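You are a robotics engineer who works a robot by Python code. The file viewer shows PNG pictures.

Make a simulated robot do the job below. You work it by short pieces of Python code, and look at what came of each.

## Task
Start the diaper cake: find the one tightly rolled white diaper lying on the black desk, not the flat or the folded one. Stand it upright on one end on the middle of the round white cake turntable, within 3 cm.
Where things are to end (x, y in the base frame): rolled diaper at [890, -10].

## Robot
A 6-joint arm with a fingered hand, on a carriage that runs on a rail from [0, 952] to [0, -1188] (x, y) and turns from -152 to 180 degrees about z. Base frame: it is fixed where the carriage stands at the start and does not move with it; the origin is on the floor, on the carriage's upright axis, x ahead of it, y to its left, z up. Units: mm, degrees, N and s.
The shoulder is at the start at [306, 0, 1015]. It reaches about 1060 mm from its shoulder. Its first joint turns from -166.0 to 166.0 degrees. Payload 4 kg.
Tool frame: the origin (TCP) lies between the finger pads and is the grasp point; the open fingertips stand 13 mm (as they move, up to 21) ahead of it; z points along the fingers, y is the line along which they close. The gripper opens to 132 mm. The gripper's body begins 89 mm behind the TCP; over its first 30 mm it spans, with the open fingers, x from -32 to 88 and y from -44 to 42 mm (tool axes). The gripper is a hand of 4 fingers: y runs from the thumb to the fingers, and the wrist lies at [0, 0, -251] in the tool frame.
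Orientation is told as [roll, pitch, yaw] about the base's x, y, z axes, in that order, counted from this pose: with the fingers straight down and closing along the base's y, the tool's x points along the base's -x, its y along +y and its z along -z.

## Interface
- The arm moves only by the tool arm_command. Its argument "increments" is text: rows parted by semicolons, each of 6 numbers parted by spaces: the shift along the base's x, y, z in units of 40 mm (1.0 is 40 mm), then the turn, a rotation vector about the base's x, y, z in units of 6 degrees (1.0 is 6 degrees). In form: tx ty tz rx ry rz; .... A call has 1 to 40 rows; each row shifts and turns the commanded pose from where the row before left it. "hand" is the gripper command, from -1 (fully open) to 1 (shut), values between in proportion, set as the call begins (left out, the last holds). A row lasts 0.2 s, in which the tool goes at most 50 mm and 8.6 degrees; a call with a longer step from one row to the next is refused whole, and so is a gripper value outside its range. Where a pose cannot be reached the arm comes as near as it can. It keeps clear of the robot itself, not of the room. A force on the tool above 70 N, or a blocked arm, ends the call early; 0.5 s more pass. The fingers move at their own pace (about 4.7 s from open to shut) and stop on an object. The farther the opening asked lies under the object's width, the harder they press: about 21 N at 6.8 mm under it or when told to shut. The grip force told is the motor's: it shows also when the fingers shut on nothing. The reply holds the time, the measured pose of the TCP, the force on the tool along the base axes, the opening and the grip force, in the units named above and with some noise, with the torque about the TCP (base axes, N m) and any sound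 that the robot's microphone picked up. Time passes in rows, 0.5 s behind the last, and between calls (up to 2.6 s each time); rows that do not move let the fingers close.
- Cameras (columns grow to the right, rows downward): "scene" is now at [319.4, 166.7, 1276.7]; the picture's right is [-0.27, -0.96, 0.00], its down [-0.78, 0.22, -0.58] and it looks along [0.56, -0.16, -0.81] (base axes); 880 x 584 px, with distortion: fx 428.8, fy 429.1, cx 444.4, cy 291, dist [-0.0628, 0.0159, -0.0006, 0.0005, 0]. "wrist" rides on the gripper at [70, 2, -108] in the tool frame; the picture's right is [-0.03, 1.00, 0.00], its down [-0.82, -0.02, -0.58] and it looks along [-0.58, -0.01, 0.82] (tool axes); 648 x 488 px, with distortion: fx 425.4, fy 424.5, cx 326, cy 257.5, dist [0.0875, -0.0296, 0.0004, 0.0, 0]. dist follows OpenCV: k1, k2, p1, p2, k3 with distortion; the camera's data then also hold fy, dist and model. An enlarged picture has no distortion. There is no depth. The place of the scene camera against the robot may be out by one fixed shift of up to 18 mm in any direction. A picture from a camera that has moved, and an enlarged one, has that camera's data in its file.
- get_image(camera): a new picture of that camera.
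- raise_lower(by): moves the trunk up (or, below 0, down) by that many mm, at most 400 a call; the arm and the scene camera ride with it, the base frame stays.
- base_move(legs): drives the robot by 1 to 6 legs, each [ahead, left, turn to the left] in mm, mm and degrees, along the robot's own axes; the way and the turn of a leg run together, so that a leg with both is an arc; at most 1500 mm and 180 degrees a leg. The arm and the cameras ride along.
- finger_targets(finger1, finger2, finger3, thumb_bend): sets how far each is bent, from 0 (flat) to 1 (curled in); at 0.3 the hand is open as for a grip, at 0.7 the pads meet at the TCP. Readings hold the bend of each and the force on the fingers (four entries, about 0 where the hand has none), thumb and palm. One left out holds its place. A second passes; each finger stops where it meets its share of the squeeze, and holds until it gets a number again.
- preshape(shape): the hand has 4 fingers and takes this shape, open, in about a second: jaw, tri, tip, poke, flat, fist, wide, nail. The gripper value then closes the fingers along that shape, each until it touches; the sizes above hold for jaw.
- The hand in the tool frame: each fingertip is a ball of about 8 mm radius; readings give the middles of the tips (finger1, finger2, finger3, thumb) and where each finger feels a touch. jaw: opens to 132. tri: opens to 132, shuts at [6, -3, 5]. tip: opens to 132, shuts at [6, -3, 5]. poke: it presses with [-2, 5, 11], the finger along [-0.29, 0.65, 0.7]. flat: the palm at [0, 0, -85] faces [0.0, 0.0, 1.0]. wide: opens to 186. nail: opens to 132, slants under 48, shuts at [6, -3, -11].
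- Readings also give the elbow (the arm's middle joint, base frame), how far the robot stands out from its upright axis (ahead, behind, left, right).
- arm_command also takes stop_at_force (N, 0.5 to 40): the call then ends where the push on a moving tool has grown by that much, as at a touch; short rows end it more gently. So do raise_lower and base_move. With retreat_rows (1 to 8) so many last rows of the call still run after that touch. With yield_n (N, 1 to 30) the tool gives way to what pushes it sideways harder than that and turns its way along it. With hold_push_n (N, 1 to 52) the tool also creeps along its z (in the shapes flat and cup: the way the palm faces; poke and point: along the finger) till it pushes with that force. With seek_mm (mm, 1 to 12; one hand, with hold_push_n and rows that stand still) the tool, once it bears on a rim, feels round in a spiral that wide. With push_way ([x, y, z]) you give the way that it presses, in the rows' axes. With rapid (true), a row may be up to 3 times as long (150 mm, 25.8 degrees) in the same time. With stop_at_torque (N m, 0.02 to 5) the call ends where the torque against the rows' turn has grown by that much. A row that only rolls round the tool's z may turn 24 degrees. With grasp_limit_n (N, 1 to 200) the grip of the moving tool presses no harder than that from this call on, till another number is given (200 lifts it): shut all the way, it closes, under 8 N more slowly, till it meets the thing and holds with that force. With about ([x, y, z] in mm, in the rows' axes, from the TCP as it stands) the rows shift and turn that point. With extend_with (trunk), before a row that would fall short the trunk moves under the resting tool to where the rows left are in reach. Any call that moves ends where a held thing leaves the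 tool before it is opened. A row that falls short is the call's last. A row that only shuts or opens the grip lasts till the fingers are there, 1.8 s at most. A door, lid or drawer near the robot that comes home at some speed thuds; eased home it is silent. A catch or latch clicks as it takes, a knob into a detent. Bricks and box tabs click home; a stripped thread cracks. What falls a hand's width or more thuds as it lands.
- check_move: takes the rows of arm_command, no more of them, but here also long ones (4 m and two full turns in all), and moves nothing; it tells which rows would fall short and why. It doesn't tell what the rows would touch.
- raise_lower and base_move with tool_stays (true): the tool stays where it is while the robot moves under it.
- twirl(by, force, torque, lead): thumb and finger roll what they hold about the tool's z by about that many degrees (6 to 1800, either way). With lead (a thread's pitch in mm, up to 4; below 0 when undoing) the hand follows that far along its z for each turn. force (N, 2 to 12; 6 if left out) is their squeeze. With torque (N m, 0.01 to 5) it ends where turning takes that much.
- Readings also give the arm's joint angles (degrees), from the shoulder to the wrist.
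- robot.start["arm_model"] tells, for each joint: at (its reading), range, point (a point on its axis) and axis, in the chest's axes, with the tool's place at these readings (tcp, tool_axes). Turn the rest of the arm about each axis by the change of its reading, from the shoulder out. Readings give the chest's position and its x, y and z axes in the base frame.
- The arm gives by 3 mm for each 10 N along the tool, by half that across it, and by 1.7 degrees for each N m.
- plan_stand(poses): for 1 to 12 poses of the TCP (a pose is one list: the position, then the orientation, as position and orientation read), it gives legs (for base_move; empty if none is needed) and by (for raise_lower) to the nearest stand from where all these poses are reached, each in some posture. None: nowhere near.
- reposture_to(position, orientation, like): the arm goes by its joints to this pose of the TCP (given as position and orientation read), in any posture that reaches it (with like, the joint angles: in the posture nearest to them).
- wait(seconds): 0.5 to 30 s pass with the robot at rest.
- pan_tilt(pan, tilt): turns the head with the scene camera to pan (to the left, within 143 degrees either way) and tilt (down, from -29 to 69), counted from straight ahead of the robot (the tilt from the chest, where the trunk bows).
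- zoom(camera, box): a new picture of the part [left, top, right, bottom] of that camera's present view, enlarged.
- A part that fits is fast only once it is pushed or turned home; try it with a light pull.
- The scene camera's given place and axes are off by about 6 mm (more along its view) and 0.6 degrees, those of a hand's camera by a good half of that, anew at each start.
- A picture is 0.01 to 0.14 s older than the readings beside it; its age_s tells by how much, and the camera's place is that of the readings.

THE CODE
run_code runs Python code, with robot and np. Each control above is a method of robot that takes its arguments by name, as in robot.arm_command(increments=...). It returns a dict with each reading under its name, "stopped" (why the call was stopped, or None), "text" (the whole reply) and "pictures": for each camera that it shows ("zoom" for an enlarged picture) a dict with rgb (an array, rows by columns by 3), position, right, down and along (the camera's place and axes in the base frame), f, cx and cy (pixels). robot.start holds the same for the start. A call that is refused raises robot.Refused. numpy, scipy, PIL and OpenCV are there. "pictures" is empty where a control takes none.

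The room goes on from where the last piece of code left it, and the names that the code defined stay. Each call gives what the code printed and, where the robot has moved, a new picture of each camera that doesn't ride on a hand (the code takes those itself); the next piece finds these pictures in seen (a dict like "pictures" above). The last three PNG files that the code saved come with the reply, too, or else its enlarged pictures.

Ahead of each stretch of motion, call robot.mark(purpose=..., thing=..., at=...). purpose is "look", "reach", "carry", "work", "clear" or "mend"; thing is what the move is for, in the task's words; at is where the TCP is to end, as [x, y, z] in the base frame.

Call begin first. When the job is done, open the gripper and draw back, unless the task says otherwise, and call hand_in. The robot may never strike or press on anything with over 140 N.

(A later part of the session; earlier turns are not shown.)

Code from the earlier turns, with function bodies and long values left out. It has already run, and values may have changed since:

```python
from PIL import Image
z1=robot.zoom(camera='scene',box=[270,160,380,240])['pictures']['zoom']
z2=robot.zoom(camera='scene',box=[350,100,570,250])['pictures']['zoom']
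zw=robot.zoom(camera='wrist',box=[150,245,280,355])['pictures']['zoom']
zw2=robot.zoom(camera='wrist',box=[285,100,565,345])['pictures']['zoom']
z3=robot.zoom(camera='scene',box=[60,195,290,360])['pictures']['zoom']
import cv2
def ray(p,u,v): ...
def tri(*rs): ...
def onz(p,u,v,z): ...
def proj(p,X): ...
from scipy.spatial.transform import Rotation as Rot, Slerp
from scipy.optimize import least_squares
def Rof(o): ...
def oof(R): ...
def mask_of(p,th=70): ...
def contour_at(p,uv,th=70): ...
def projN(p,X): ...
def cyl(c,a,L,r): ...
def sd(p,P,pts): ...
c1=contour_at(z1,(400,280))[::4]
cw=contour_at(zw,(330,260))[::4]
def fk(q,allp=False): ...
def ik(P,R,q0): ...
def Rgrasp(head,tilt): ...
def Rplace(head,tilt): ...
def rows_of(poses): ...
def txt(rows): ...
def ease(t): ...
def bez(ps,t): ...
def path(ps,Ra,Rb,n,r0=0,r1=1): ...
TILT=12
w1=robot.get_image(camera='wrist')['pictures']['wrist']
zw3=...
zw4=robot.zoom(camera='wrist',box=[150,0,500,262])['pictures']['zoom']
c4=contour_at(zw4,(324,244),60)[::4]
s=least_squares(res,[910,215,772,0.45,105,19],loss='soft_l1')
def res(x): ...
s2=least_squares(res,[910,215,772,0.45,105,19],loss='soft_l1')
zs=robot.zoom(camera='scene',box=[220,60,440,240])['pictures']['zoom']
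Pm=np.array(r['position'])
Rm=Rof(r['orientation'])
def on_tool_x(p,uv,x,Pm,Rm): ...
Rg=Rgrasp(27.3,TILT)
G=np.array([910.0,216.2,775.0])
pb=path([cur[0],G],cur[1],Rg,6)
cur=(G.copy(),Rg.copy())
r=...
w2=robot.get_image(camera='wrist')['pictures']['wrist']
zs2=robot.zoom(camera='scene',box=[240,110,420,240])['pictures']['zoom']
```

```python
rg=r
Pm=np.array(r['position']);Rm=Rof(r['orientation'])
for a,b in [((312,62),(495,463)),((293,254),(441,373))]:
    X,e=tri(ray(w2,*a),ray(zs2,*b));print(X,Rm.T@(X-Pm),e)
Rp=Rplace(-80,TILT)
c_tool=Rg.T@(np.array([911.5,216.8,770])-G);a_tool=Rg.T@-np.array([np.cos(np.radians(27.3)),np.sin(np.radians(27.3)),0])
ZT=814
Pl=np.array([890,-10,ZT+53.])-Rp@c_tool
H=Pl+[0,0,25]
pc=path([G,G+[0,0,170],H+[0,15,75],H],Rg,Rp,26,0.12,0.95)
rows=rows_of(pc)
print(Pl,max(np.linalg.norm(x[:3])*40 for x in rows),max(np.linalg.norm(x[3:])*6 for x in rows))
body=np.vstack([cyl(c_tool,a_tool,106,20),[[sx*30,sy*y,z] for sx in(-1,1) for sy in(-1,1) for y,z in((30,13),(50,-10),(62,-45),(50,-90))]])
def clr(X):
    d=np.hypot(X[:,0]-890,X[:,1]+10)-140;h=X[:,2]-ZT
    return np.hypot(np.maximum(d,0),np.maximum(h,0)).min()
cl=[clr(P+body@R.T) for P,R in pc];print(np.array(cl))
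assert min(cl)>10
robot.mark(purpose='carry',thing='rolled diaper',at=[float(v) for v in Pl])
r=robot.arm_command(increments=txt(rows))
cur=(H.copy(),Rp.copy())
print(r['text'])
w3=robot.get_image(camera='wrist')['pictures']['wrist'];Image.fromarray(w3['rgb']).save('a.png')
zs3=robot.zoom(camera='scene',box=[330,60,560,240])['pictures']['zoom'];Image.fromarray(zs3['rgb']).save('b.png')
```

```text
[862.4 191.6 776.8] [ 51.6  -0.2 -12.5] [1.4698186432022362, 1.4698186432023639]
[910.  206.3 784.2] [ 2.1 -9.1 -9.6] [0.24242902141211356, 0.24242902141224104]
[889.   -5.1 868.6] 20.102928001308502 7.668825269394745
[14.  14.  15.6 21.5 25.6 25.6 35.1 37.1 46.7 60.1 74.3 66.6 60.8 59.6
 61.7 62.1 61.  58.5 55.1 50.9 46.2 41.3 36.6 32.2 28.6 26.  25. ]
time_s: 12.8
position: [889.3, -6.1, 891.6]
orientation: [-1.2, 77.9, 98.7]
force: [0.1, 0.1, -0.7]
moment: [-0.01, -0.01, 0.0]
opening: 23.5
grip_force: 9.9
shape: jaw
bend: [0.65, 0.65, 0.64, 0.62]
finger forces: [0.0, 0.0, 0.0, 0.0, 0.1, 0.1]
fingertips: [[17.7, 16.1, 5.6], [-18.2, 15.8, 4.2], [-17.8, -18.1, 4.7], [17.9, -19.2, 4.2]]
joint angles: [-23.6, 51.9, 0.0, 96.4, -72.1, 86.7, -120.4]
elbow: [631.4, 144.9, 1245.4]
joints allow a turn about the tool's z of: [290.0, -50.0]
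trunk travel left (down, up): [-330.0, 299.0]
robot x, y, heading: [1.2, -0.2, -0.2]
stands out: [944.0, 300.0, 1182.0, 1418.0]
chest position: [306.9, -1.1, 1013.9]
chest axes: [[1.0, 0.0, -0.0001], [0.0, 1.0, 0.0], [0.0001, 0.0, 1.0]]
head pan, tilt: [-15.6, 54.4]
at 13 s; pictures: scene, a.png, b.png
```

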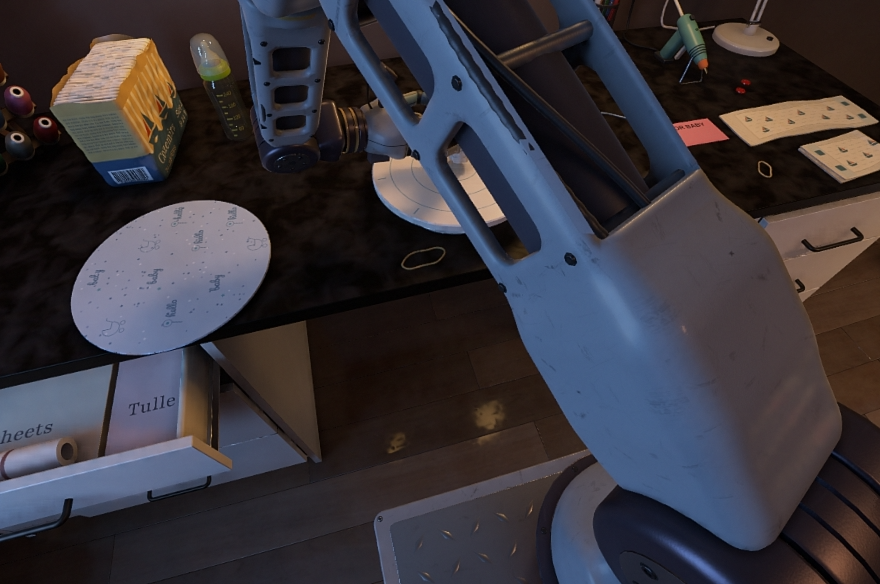

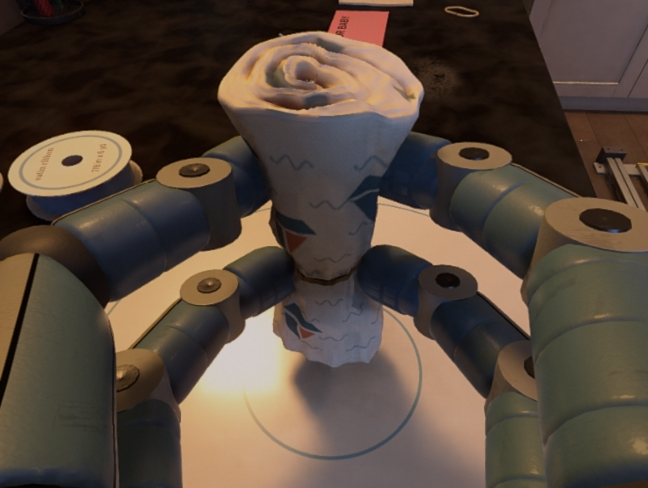

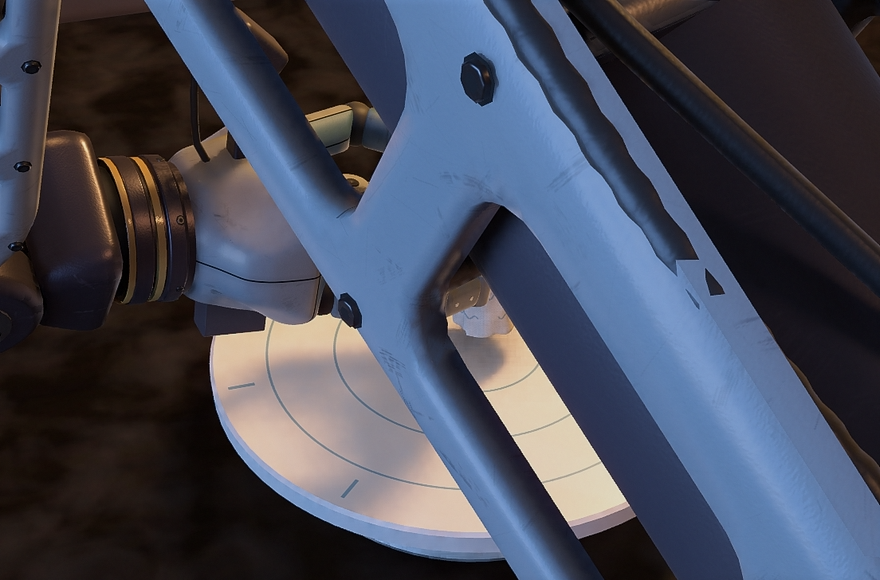

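```python
zw5=robot.zoom(camera='wrist',box=[205,275,465,470])['pictures']['zoom'];Image.fromarray(zw5['rgb']).save('a.png')
zw6=robot.zoom(camera='wrist',box=[150,20,500,290])['pictures']['zoom'];Image.fromarray(np.clip(zw6['rgb']*1.4,0,255).astype(np.uint8)).save('b.png')
zs4=robot.zoom(camera='scene',box=[425,135,495,185])['pictures']['zoom'];Image.fromarray(zs4['rgb']).save('c.png')
def circ(P):
    A=np.c_[2*P[:,:2],np.ones(len(P))];x=np.linalg.lstsq(A,(P[:,:2]**2).sum(1),rcond=None)[0];return np.r_[x[:2],np.sqrt(x[2]+x[:2]@x[:2])]
for z in (805,810,815,820):
    print(z,circ(np.array([onz(w3,*uv,z) for uv in [(421,380),(335,458),(260,424),(400,427),(400,322),(290,448)]])),circ(np.array([onz(z2,*uv,z) for uv in [(335,259),(507,260),(420,204),(421,315)]])))
Pm=np.array(r['position']);Rm=Rof(r['orientation'])
print(np.degrees(Rot.from_matrix(Rm@Rp.T).as_rotvec()))
for uv in [(198,336),(264,330)]:
  for y in (-20,0,20):
    o,d=ray(zs3,*uv);ot=Rm.T@(o-Pm);dt=Rm.T@d;X=ot+dt*(y-ot[1])/dt[1];print(X,Pm+Rm@X)
```

```text
805 [890.  -14.7  40.9] [895.2 -13.8  38.9]
810 [889.5 -12.   39.8] [889.1 -11.9  38.5]
815 [888.9  -9.3  38.6] [883.  -10.   38.1]
820 [888.4  -6.6  37.5] [876.8  -8.   37.7]
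[ 0.1 -0.2 -0.1]
[ -71.2  -20.  -125.1] [885.7 132.5 848.3]
[ -56.9    0.  -133. ] [865.1 133.8 863.9]
[ -42.5   20.  -140.9] [844.5 135.  879.5]
[-71.6 -20.  -89.9] [891.6  98.8 840.6]
[-57.2   0.  -99.1] [870.8 101.2 856.4]
[ -42.9   20.  -108.3] [850.  103.7 872.3]
at 13 s; pictures: a.png, b.png, c.png
```

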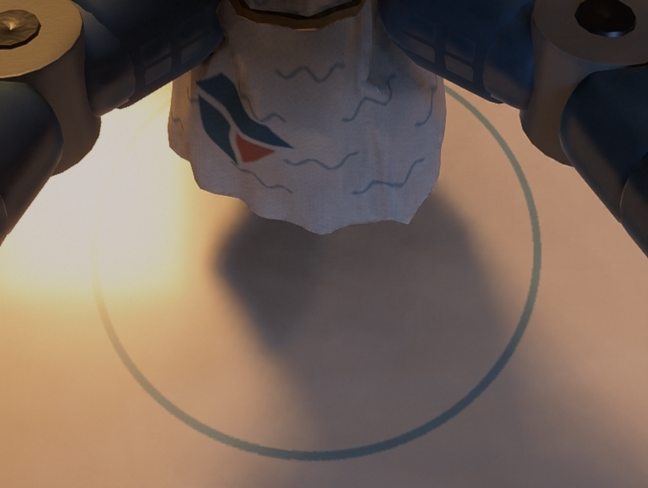

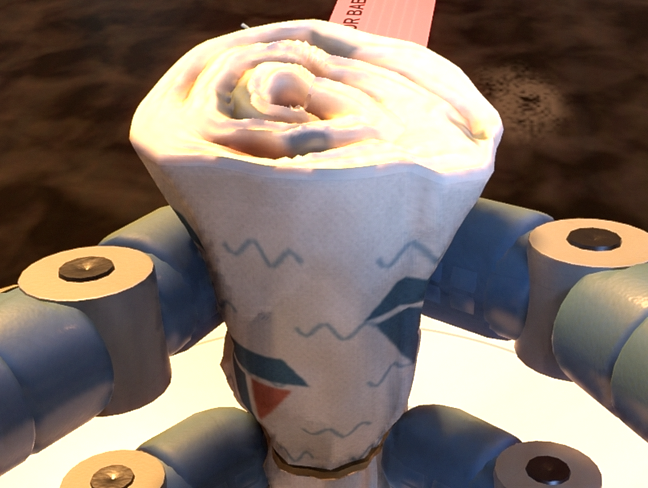

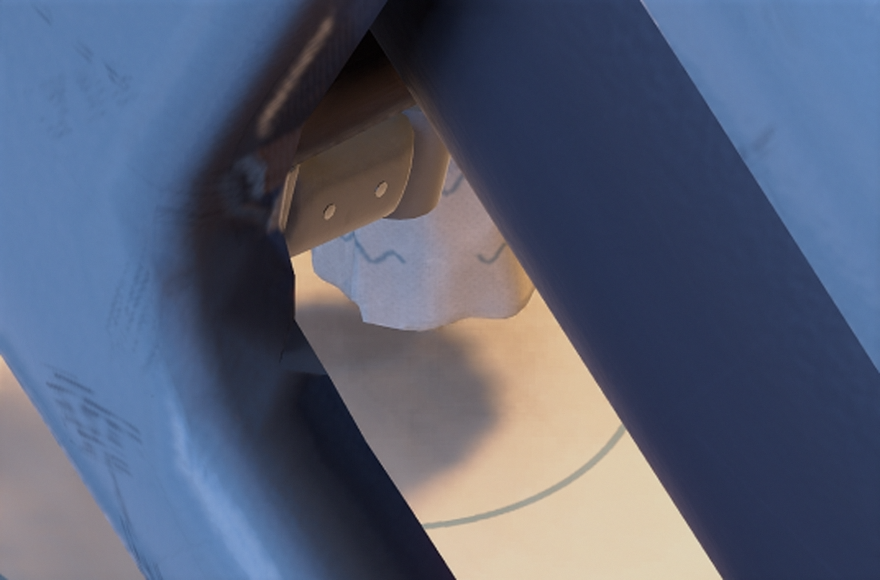

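```python
bw=[(197,185),(255,215),(322,235),(408,223),(437,180)];bs=[(314,270),(362,320),(420,331),(510,316),(533,290)]
off=np.array([5.9,.7,0])
def rb(x):
    P=np.array([onz(zw5,*uv,x[2]) for uv in bw]+[onz(zs4,*uv,x[2])+off for uv in bs])
    return np.r_[np.linalg.norm(P[:,:2]-x[:2],axis=1)-x[3],(x[3]-19.5)*.7]
s=least_squares(rb,[890,-10,838,19.5]);print('bottom',s.x,s.fun)
top=[(131,125),(150,85),(200,40),(320,20),(420,47),(465,72),(502,130),(470,172),(380,168),(260,165),(160,160)]
for z in (938,941,944,947):
    print(z,circ(np.array([onz(zw6,*uv,z) for uv in top])))
# same end before the grasp, for its radius
def on_plane(p,uv,X0,n):
    o,d=ray(p,*uv);return o+d*((X0-o)@n)/(d@n)
a=-np.array([np.cos(np.radians(27.3)),np.sin(np.radians(27.3)),0]);b=np.cross([0,0,1],a)
X0=tri(ray(zw4,312,42),ray(z1,560,392));print(X0);X0=X0[0]
for p,pts in [(zw4,[(215,47),(235,24),(265,12),(315,9),(395,17),(427,42),(405,63),(320,71),(240,63)]),(z1,[(481,405),(500,378),(555,345),(612,335),(632,358),(622,410),(575,455),(510,470),(482,448)])]:
    Q=np.array([on_plane(p,uv,X0,a)-X0 for uv in pts]);print(circ(np.c_[Q@b,Q[:,2]]),np.ptp(Q@b),np.ptp(Q[:,2]))
for z in (941,944):
    Q=np.array([onz(zw6,*uv,z) for uv in top]);print(np.ptp(Q@Rp[:,1]),np.ptp(Q@np.cross([0,0,1],Rp[:,1])))
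```

```text
bottom [888.2 -15.6 834.6  20.1] [ 2.4 -1.4 -1.2  1.3  0.4 -1.7  0.9  0.8  0.4 -1.7  0.4]
938 [891.1 -20.1  24. ]
941 [889.8 -13.6  22.5]
944 [888.4  -7.   20.9]
947 [887.1  -0.5  19.4]
(array([864.7, 191.8, 773.7]), [1.199663047159183, 1.199663047159176])
[-0.9 -4.  20.7] 43.977549696502024 35.75840141282629
[-2.8 -1.5 19.9] 42.51919161424391 33.89801409163408
43.792921747501396 44.30686219846001
40.793406559316395 41.27214560952439
at 13 s; pictures: none, as the robot has not moved
```

```python
Rp2=Rplace(-80,TILT+3)
A=cur[0]+[1,1.5,-15]
poses=[(cur[0]+(A-cur[0])*t,Rplace(-80,TILT+3*t)) for t in (0,1/3,2/3,1)]+[(A+[0,0,-d],Rp2) for d in (3,5,7,8.5)]
r=robot.arm_command(increments=txt(rows_of(poses)),stop_at_force=1.5)
print(r['text'])
w4=robot.get_image(camera='wrist')['pictures']['wrist'];Image.fromarray(w4['rgb']).save('a.png')
zw7=robot.zoom(camera='wrist',box=[205,255,465,450])['pictures']['zoom'];Image.fromarray(zw7['rgb']).save('b.png')
zs5=robot.zoom(camera='scene',box=[350,110,500,220])['pictures']['zoom'];Image.fromarray(zs5['rgb']).save('c.png')
```

```text
time_s: 14.7
position: [890.3, -2.8, 874.0]
orientation: [-0.5, 74.9, 99.4]
force: [0.1, 0.1, 0.6]
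moment: [0.0, -0.01, 0.0]
opening: 23.5
grip_force: 9.8
shape: jaw
bend: [0.65, 0.65, 0.64, 0.62]
finger forces: [0.1, 0.1, 0.0, 0.1, 0.0, 0.0]
fingertips: [[17.7, 16.1, 5.6], [-18.2, 15.8, 4.2], [-17.8, -18.1, 4.7], [17.9, -19.2, 4.2]]
joint angles: [-23.5, 52.8, 0.0, 95.9, -70.7, 84.0, -120.4]
elbow: [638.7, 143.2, 1236.9]
joints allow a turn about the tool's z of: [290.0, -50.0]
trunk travel left (down, up): [-330.0, 299.0]
robot x, y, heading: [1.2, -0.2, -0.2]
stands out: [946.0, 300.0, 1182.0, 1418.0]
chest position: [306.8, -1.1, 1013.9]
chest axes: [[1.0, 0.0, 0.0], [0.0, 1.0, 0.0], [0.0, 0.0, 1.0]]
head pan, tilt: [-15.6, 54.4]
stopped in row 7: the force on the tool changed by as much as was asked; the commanded pose now lies on the row's line, as far along as the tool got
at 15 s; pictures: scene, a.png, b.png, c.png
```

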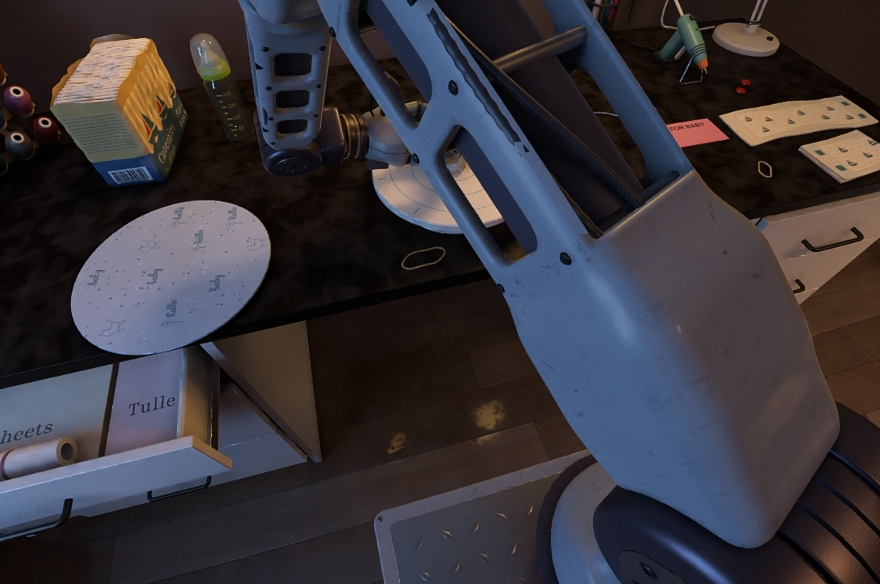

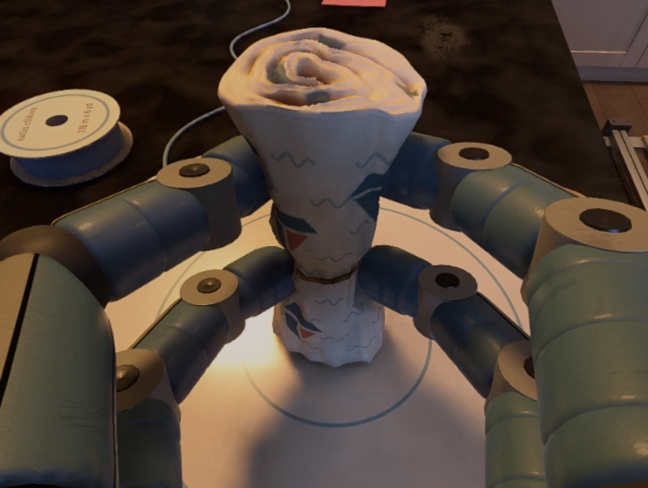

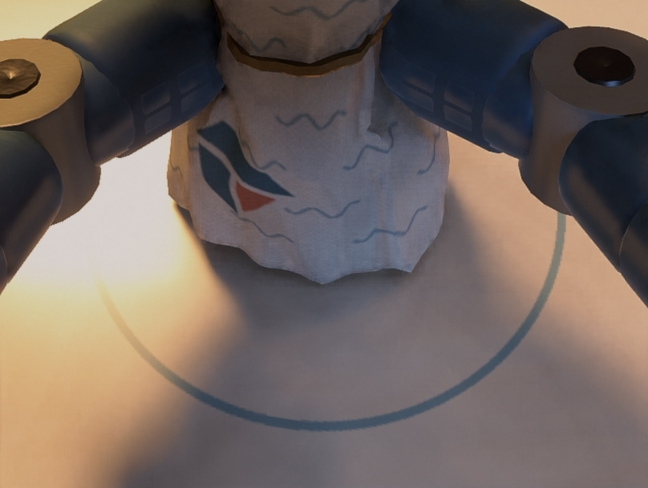

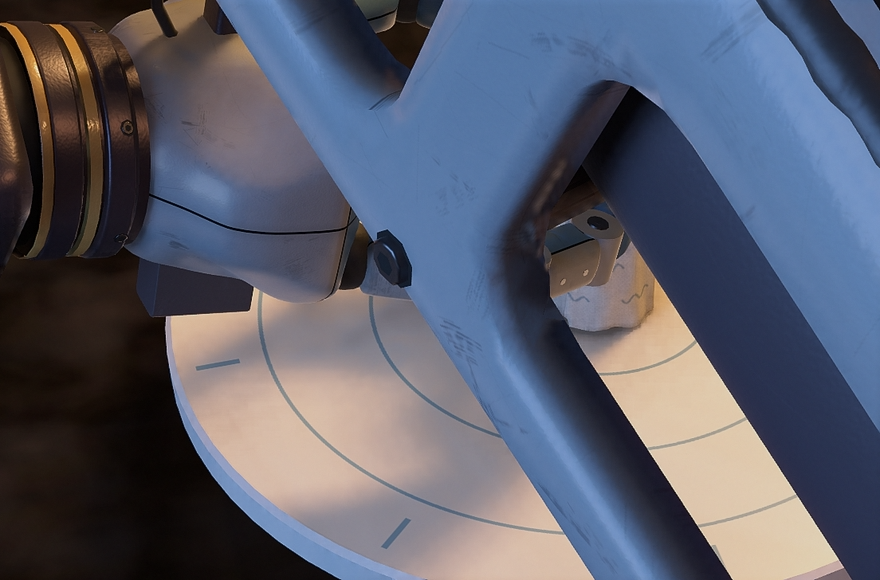

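```python
rr=robot.wait(seconds=0.5);print(rr['mean force'],rr['position'],rr['moment'])
zs6=robot.zoom(camera='scene',box=[425,135,495,185])['pictures']['zoom'];Image.fromarray(zs6['rgb']).save('c.png')
bw=[(197,236),(255,263),(322,284),(411,271),(440,228)];bs=[(570,326),(595,331),(635,327),(652,311)]
def rb(x):
    P=np.array([onz(zw7,*uv,x[2]) for uv in bw]+[onz(zs5,*uv,x[2])+off for uv in bs])
    return np.r_[np.linalg.norm(P[:,:2]-x[:2],axis=1)-x[3],(x[3]-19.5)*.7]
s=least_squares(rb,[890,-10,818,19.5]);print('bottom',s.x,s.fun)
for z in (923,926,929):
    print(z,circ(np.array([onz(w4,*uv,z) for uv in [(219,88),(230,66),(258,40),(322,27),(378,41),(403,55),(427,90),(408,113),(355,112),(290,109),(236,105)]])))
print(circ(np.array([onz(zw7,*uv,815) for uv in [(561,225),(530,320),(440,400),(330,426),(200,394),(125,325)]])))
```

```text
[-0.11, 0.11, 1.18] [890.3, -2.8, 874.0] [-0.02, -0.03, -0.03]
bottom [887.6  -8.8 819.2  21.2] [ 1.9 -1.4 -0.9  1.3 -0.  -0.3 -0.   1.1 -0.8  1.2]
923 [889.1  -8.2  20.4]
926 [888.   -2.4  19. ]
929 [886.9   3.4  17.7]
[887.2  -7.1  38.1]
at 15 s; pictures: scene, c.png
```

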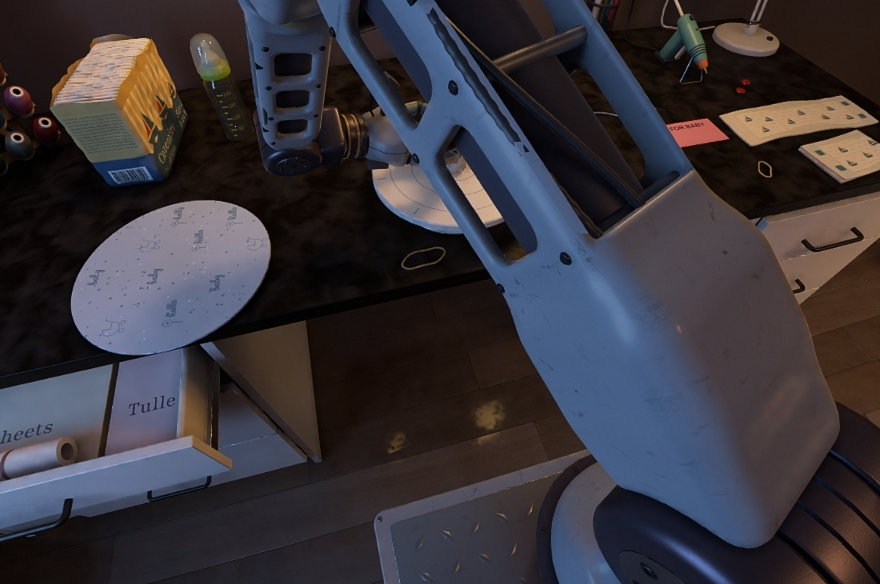

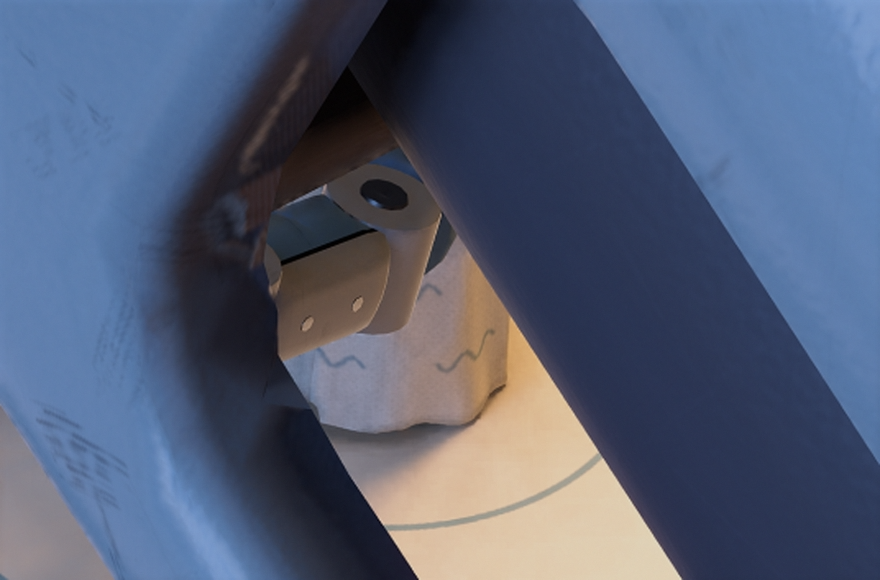

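```python
Pn=np.array(rr['position']);E=Pn-Rp2[:,2]*150+[0,0,60]
robot.mark(purpose='clear',thing='rolled diaper',at=[float(v) for v in E])
r=robot.arm_command(increments='0 0 0 0 0 0',hand=-0.15)
print(r['stopped'],r['position'],r['opening'],r['force'])
w5=robot.get_image(camera='wrist')['pictures']['wrist'];Image.fromarray(w5['rgb']).save('a.png')
```

```text
None [890.3, -2.9, 873.7] 75.8 [0.8, 0.4, 0.6]
at 16 s; pictures: scene, a.png
```

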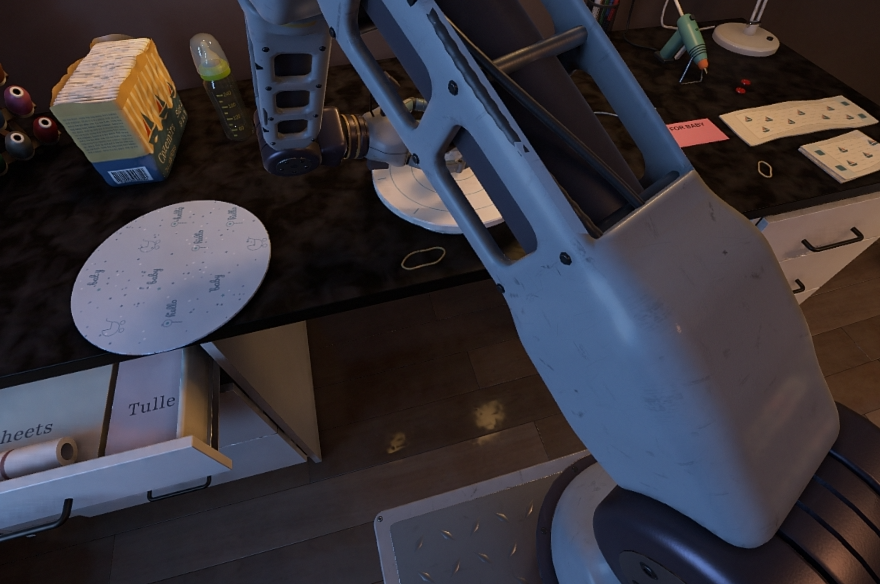

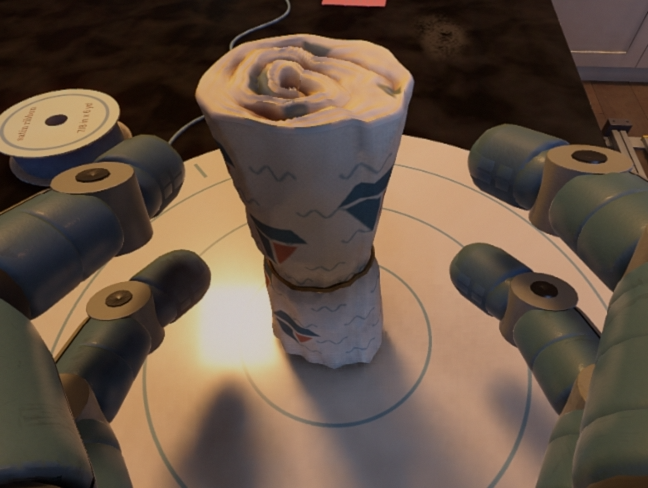

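```python
pe=path([Pn,Pn-Rp2[:,2]*100,E],Rp2,Rp2,10)
ck=robot.check_move(increments=txt(rows_of(pe)))['text'];print(ck)
assert 'every row is in reach' in ck
r=robot.arm_command(increments=txt(rows_of(pe)),hand=-1)
print(r['stopped'],r['position'],r['opening'],r['force'])
r=robot.wait(seconds=2)
w6=robot.get_image(camera='wrist')['pictures']['wrist'];Image.fromarray(w6['rgb']).save('a.png')
zs7=robot.zoom(camera='scene',box=[350,85,570,240])['pictures']['zoom'];Image.fromarray(zs7['rgb']).save('b.png')
print(proj(zs7,np.array([889,-10,815])-off),proj(zs7,np.array([889,-10,921])-off))
```

```text
every row is in reach
fingertips at the last pose, as now bent (base frame): [[821.0, 122.0, 989.0], [819.0, 131.0, 954.0], [910.0, 147.0, 955.0], [912.0, 138.0, 989.0]]
None [864.1, 141.2, 974.6] 131.2 [-0.2, -0.3, 0.6]
[423.  305.4] [428.6  89.6]
at 21 s; pictures: scene, a.png, b.png
```

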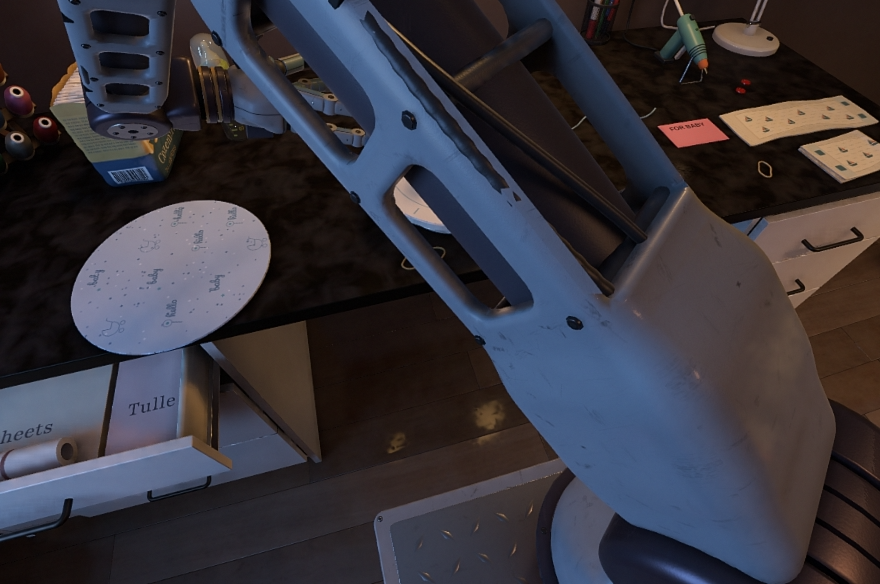

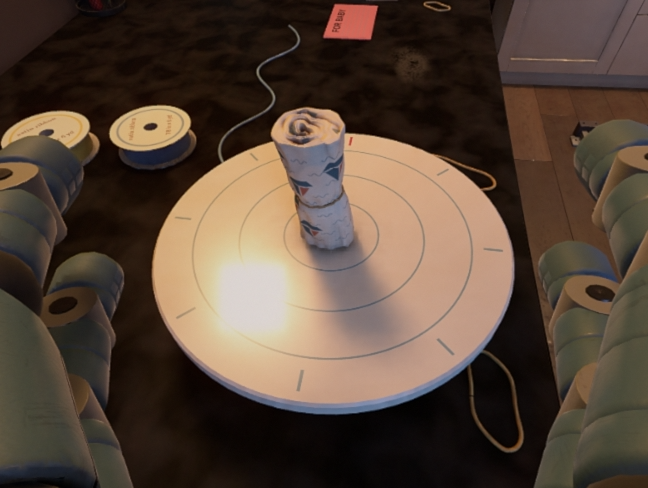

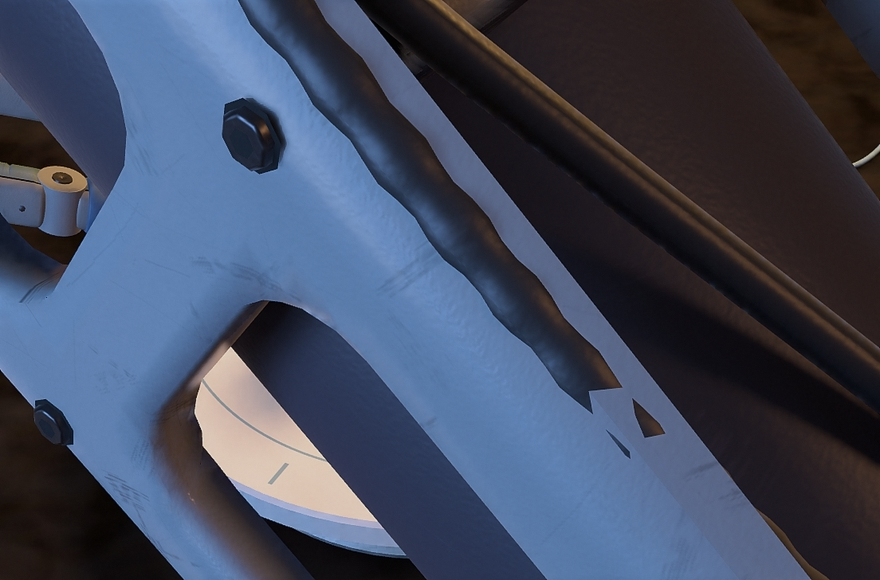

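```python
za=robot.zoom(camera='wrist',box=[210,95,440,280])['pictures']['zoom']
robot.wait(seconds=5)
zb=robot.zoom(camera='wrist',box=[210,95,440,280])['pictures']['zoom']
Image.fromarray(np.hstack([za['rgb'],zb['rgb']])).save('a.png')
ga,gb=[cv2.cvtColor(z['rgb'],cv2.COLOR_RGB2GRAY).astype(np.float32) for z in (za,zb)]
print(cv2.phaseCorrelate(ga[20:180,170:400].copy(),gb[20:180,170:400].copy()))
print('top',onz(w6,308,126,921),'foot',circ(np.array([onz(w6,*uv,816) for uv in [(300,230),(305,243),(325,250),(348,246),(354,232)]])),'ring',circ(np.array([onz(w6,*uv,815) for uv in [(284,236),(379,236),(331,271),(365,259),(297,260)]])))
print(tri(ray(w6,303,126),ray(w5,287,77)))
```

```text
((0.03915273991589174, 0.032435463599369996), 0.9925854201118152)
top [900.1   1.9 921. ] foot [892.7 -11.4  22.3] ring [889.4  -9.6  38.5]
(array([895.4,  14.5, 931.3]), [4.665701737134424, 4.665701737134326])
at 26 s; pictures: scene, a.png
```

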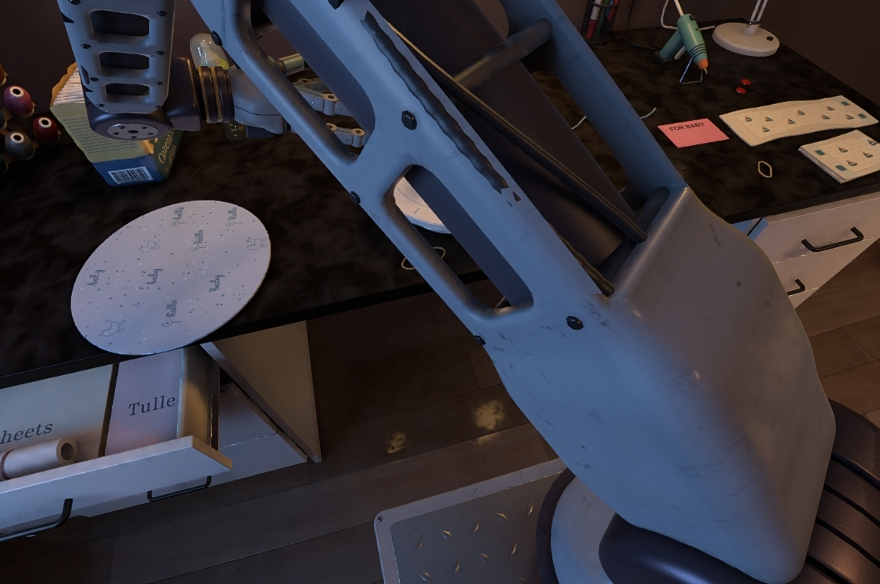

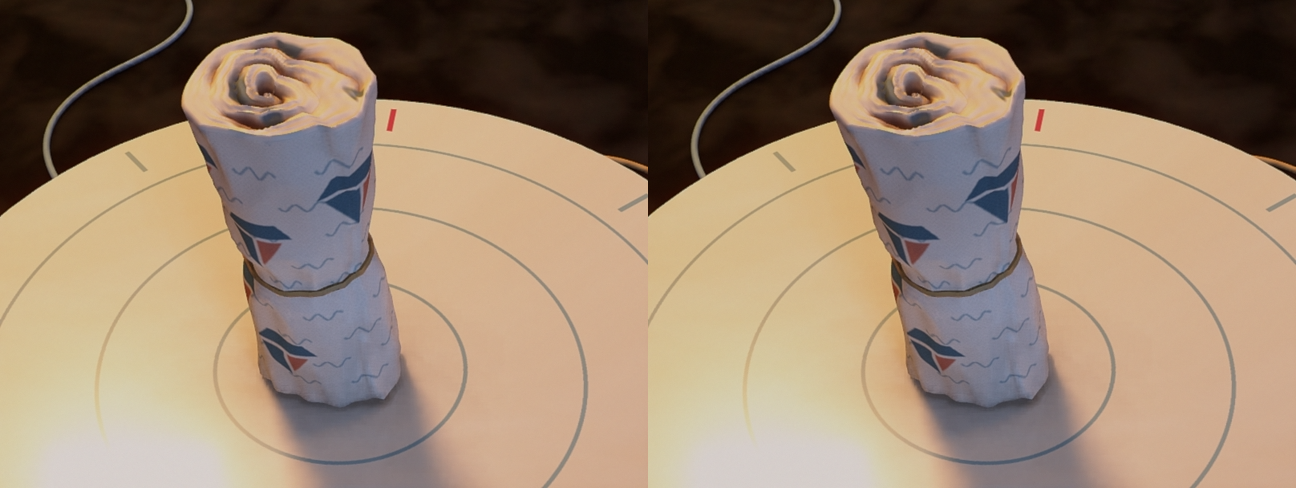

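```python
topz=[(181,97),(190,74),(215,48),(262,32),(325,38),(357,51),(376,80),(364,113),(322,127),(268,135),(205,126)]
foot=circ(np.array([onz(za,*uv,817) for uv in [(260,368),(272,391),(308,403),(338,405),(385,398),(400,380)]]));print('foot',foot)
for z in (915,918,921,924):
    c=circ(np.array([onz(za,*uv,z) for uv in topz]));print(z,c,np.degrees(np.arctan2(np.linalg.norm(c[:2]-foot[:2]),z-817)))
print('red mark',onz(za,391,120,815),onz(z2,685,210,815)+off)
```

```text
foot [891.9 -14.   24.4]
915 [902.1  -6.2  22.5] 7.462169497697167
918 [901.   -1.8  22.1] 8.610506078824653
921 [900.    2.7  21.6] 10.125321464745788
924 [898.9   7.1  21.2] 11.779564358207354
red mark [ 890.2 -135.7  815. ] [ 888.9 -134.3  815. ]
at 26 s; pictures: none, as the robot has not moved
```

```python
F=np.array([(879.9,208.7,788.0),(888.3,222.2,783.1),(907.8,204.0,786.2),(894.5,206.6,788.0),(937.7,228.4,787.3),(950.5,226.8,785.7),(866,192.5,772)])-[911.5,216.6,770.3]
U=np.array([(318,201),(358,224),(262,262),(291,239),(316,355),(287,373),(268,90)],float)
Rn=Rp@Rg.T
def f(x):
    R=Rot.from_rotvec(x[3:]).as_matrix()@Rn
    return np.r_[(projN(za,x[:3]+F@R.T)-U).ravel()/4,((x[:3]-R@a*53)[2]-816)]
s=least_squares(f,[893,-6,868,0,0,0]);R=Rot.from_rotvec(s.x[3:]).as_matrix()@Rn;ax=R@a
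print('centre',s.x[:3],'foot',s.x[:3]-53*ax,'top',s.x[:3]+53*ax,'lean',np.degrees(np.arccos(ax[2])),s.fun)
zc=robot.zoom(camera='wrist',box=[275,185,385,268])['pictures']['zoom'];Image.fromarray(zc['rgb']).save('a.png')
```

```text
centre [897.8  -4.1 868.6] foot [894.1 -10.7 816.1] top [901.4   2.6 921. ] lean 8.225038462390518 [-0.1 -0.2 -0.3 -0.6  0.   0.7 -0.5 -0.2 -1.  -0.2  1.1  0.2  0.8  0.4
  0.1]
at 26 s; pictures: a.png
```

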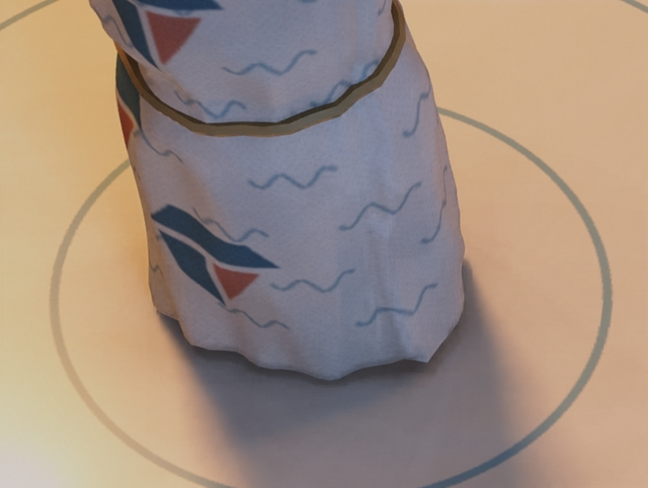

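Request:
hand_in()

```text
Handed in.
```

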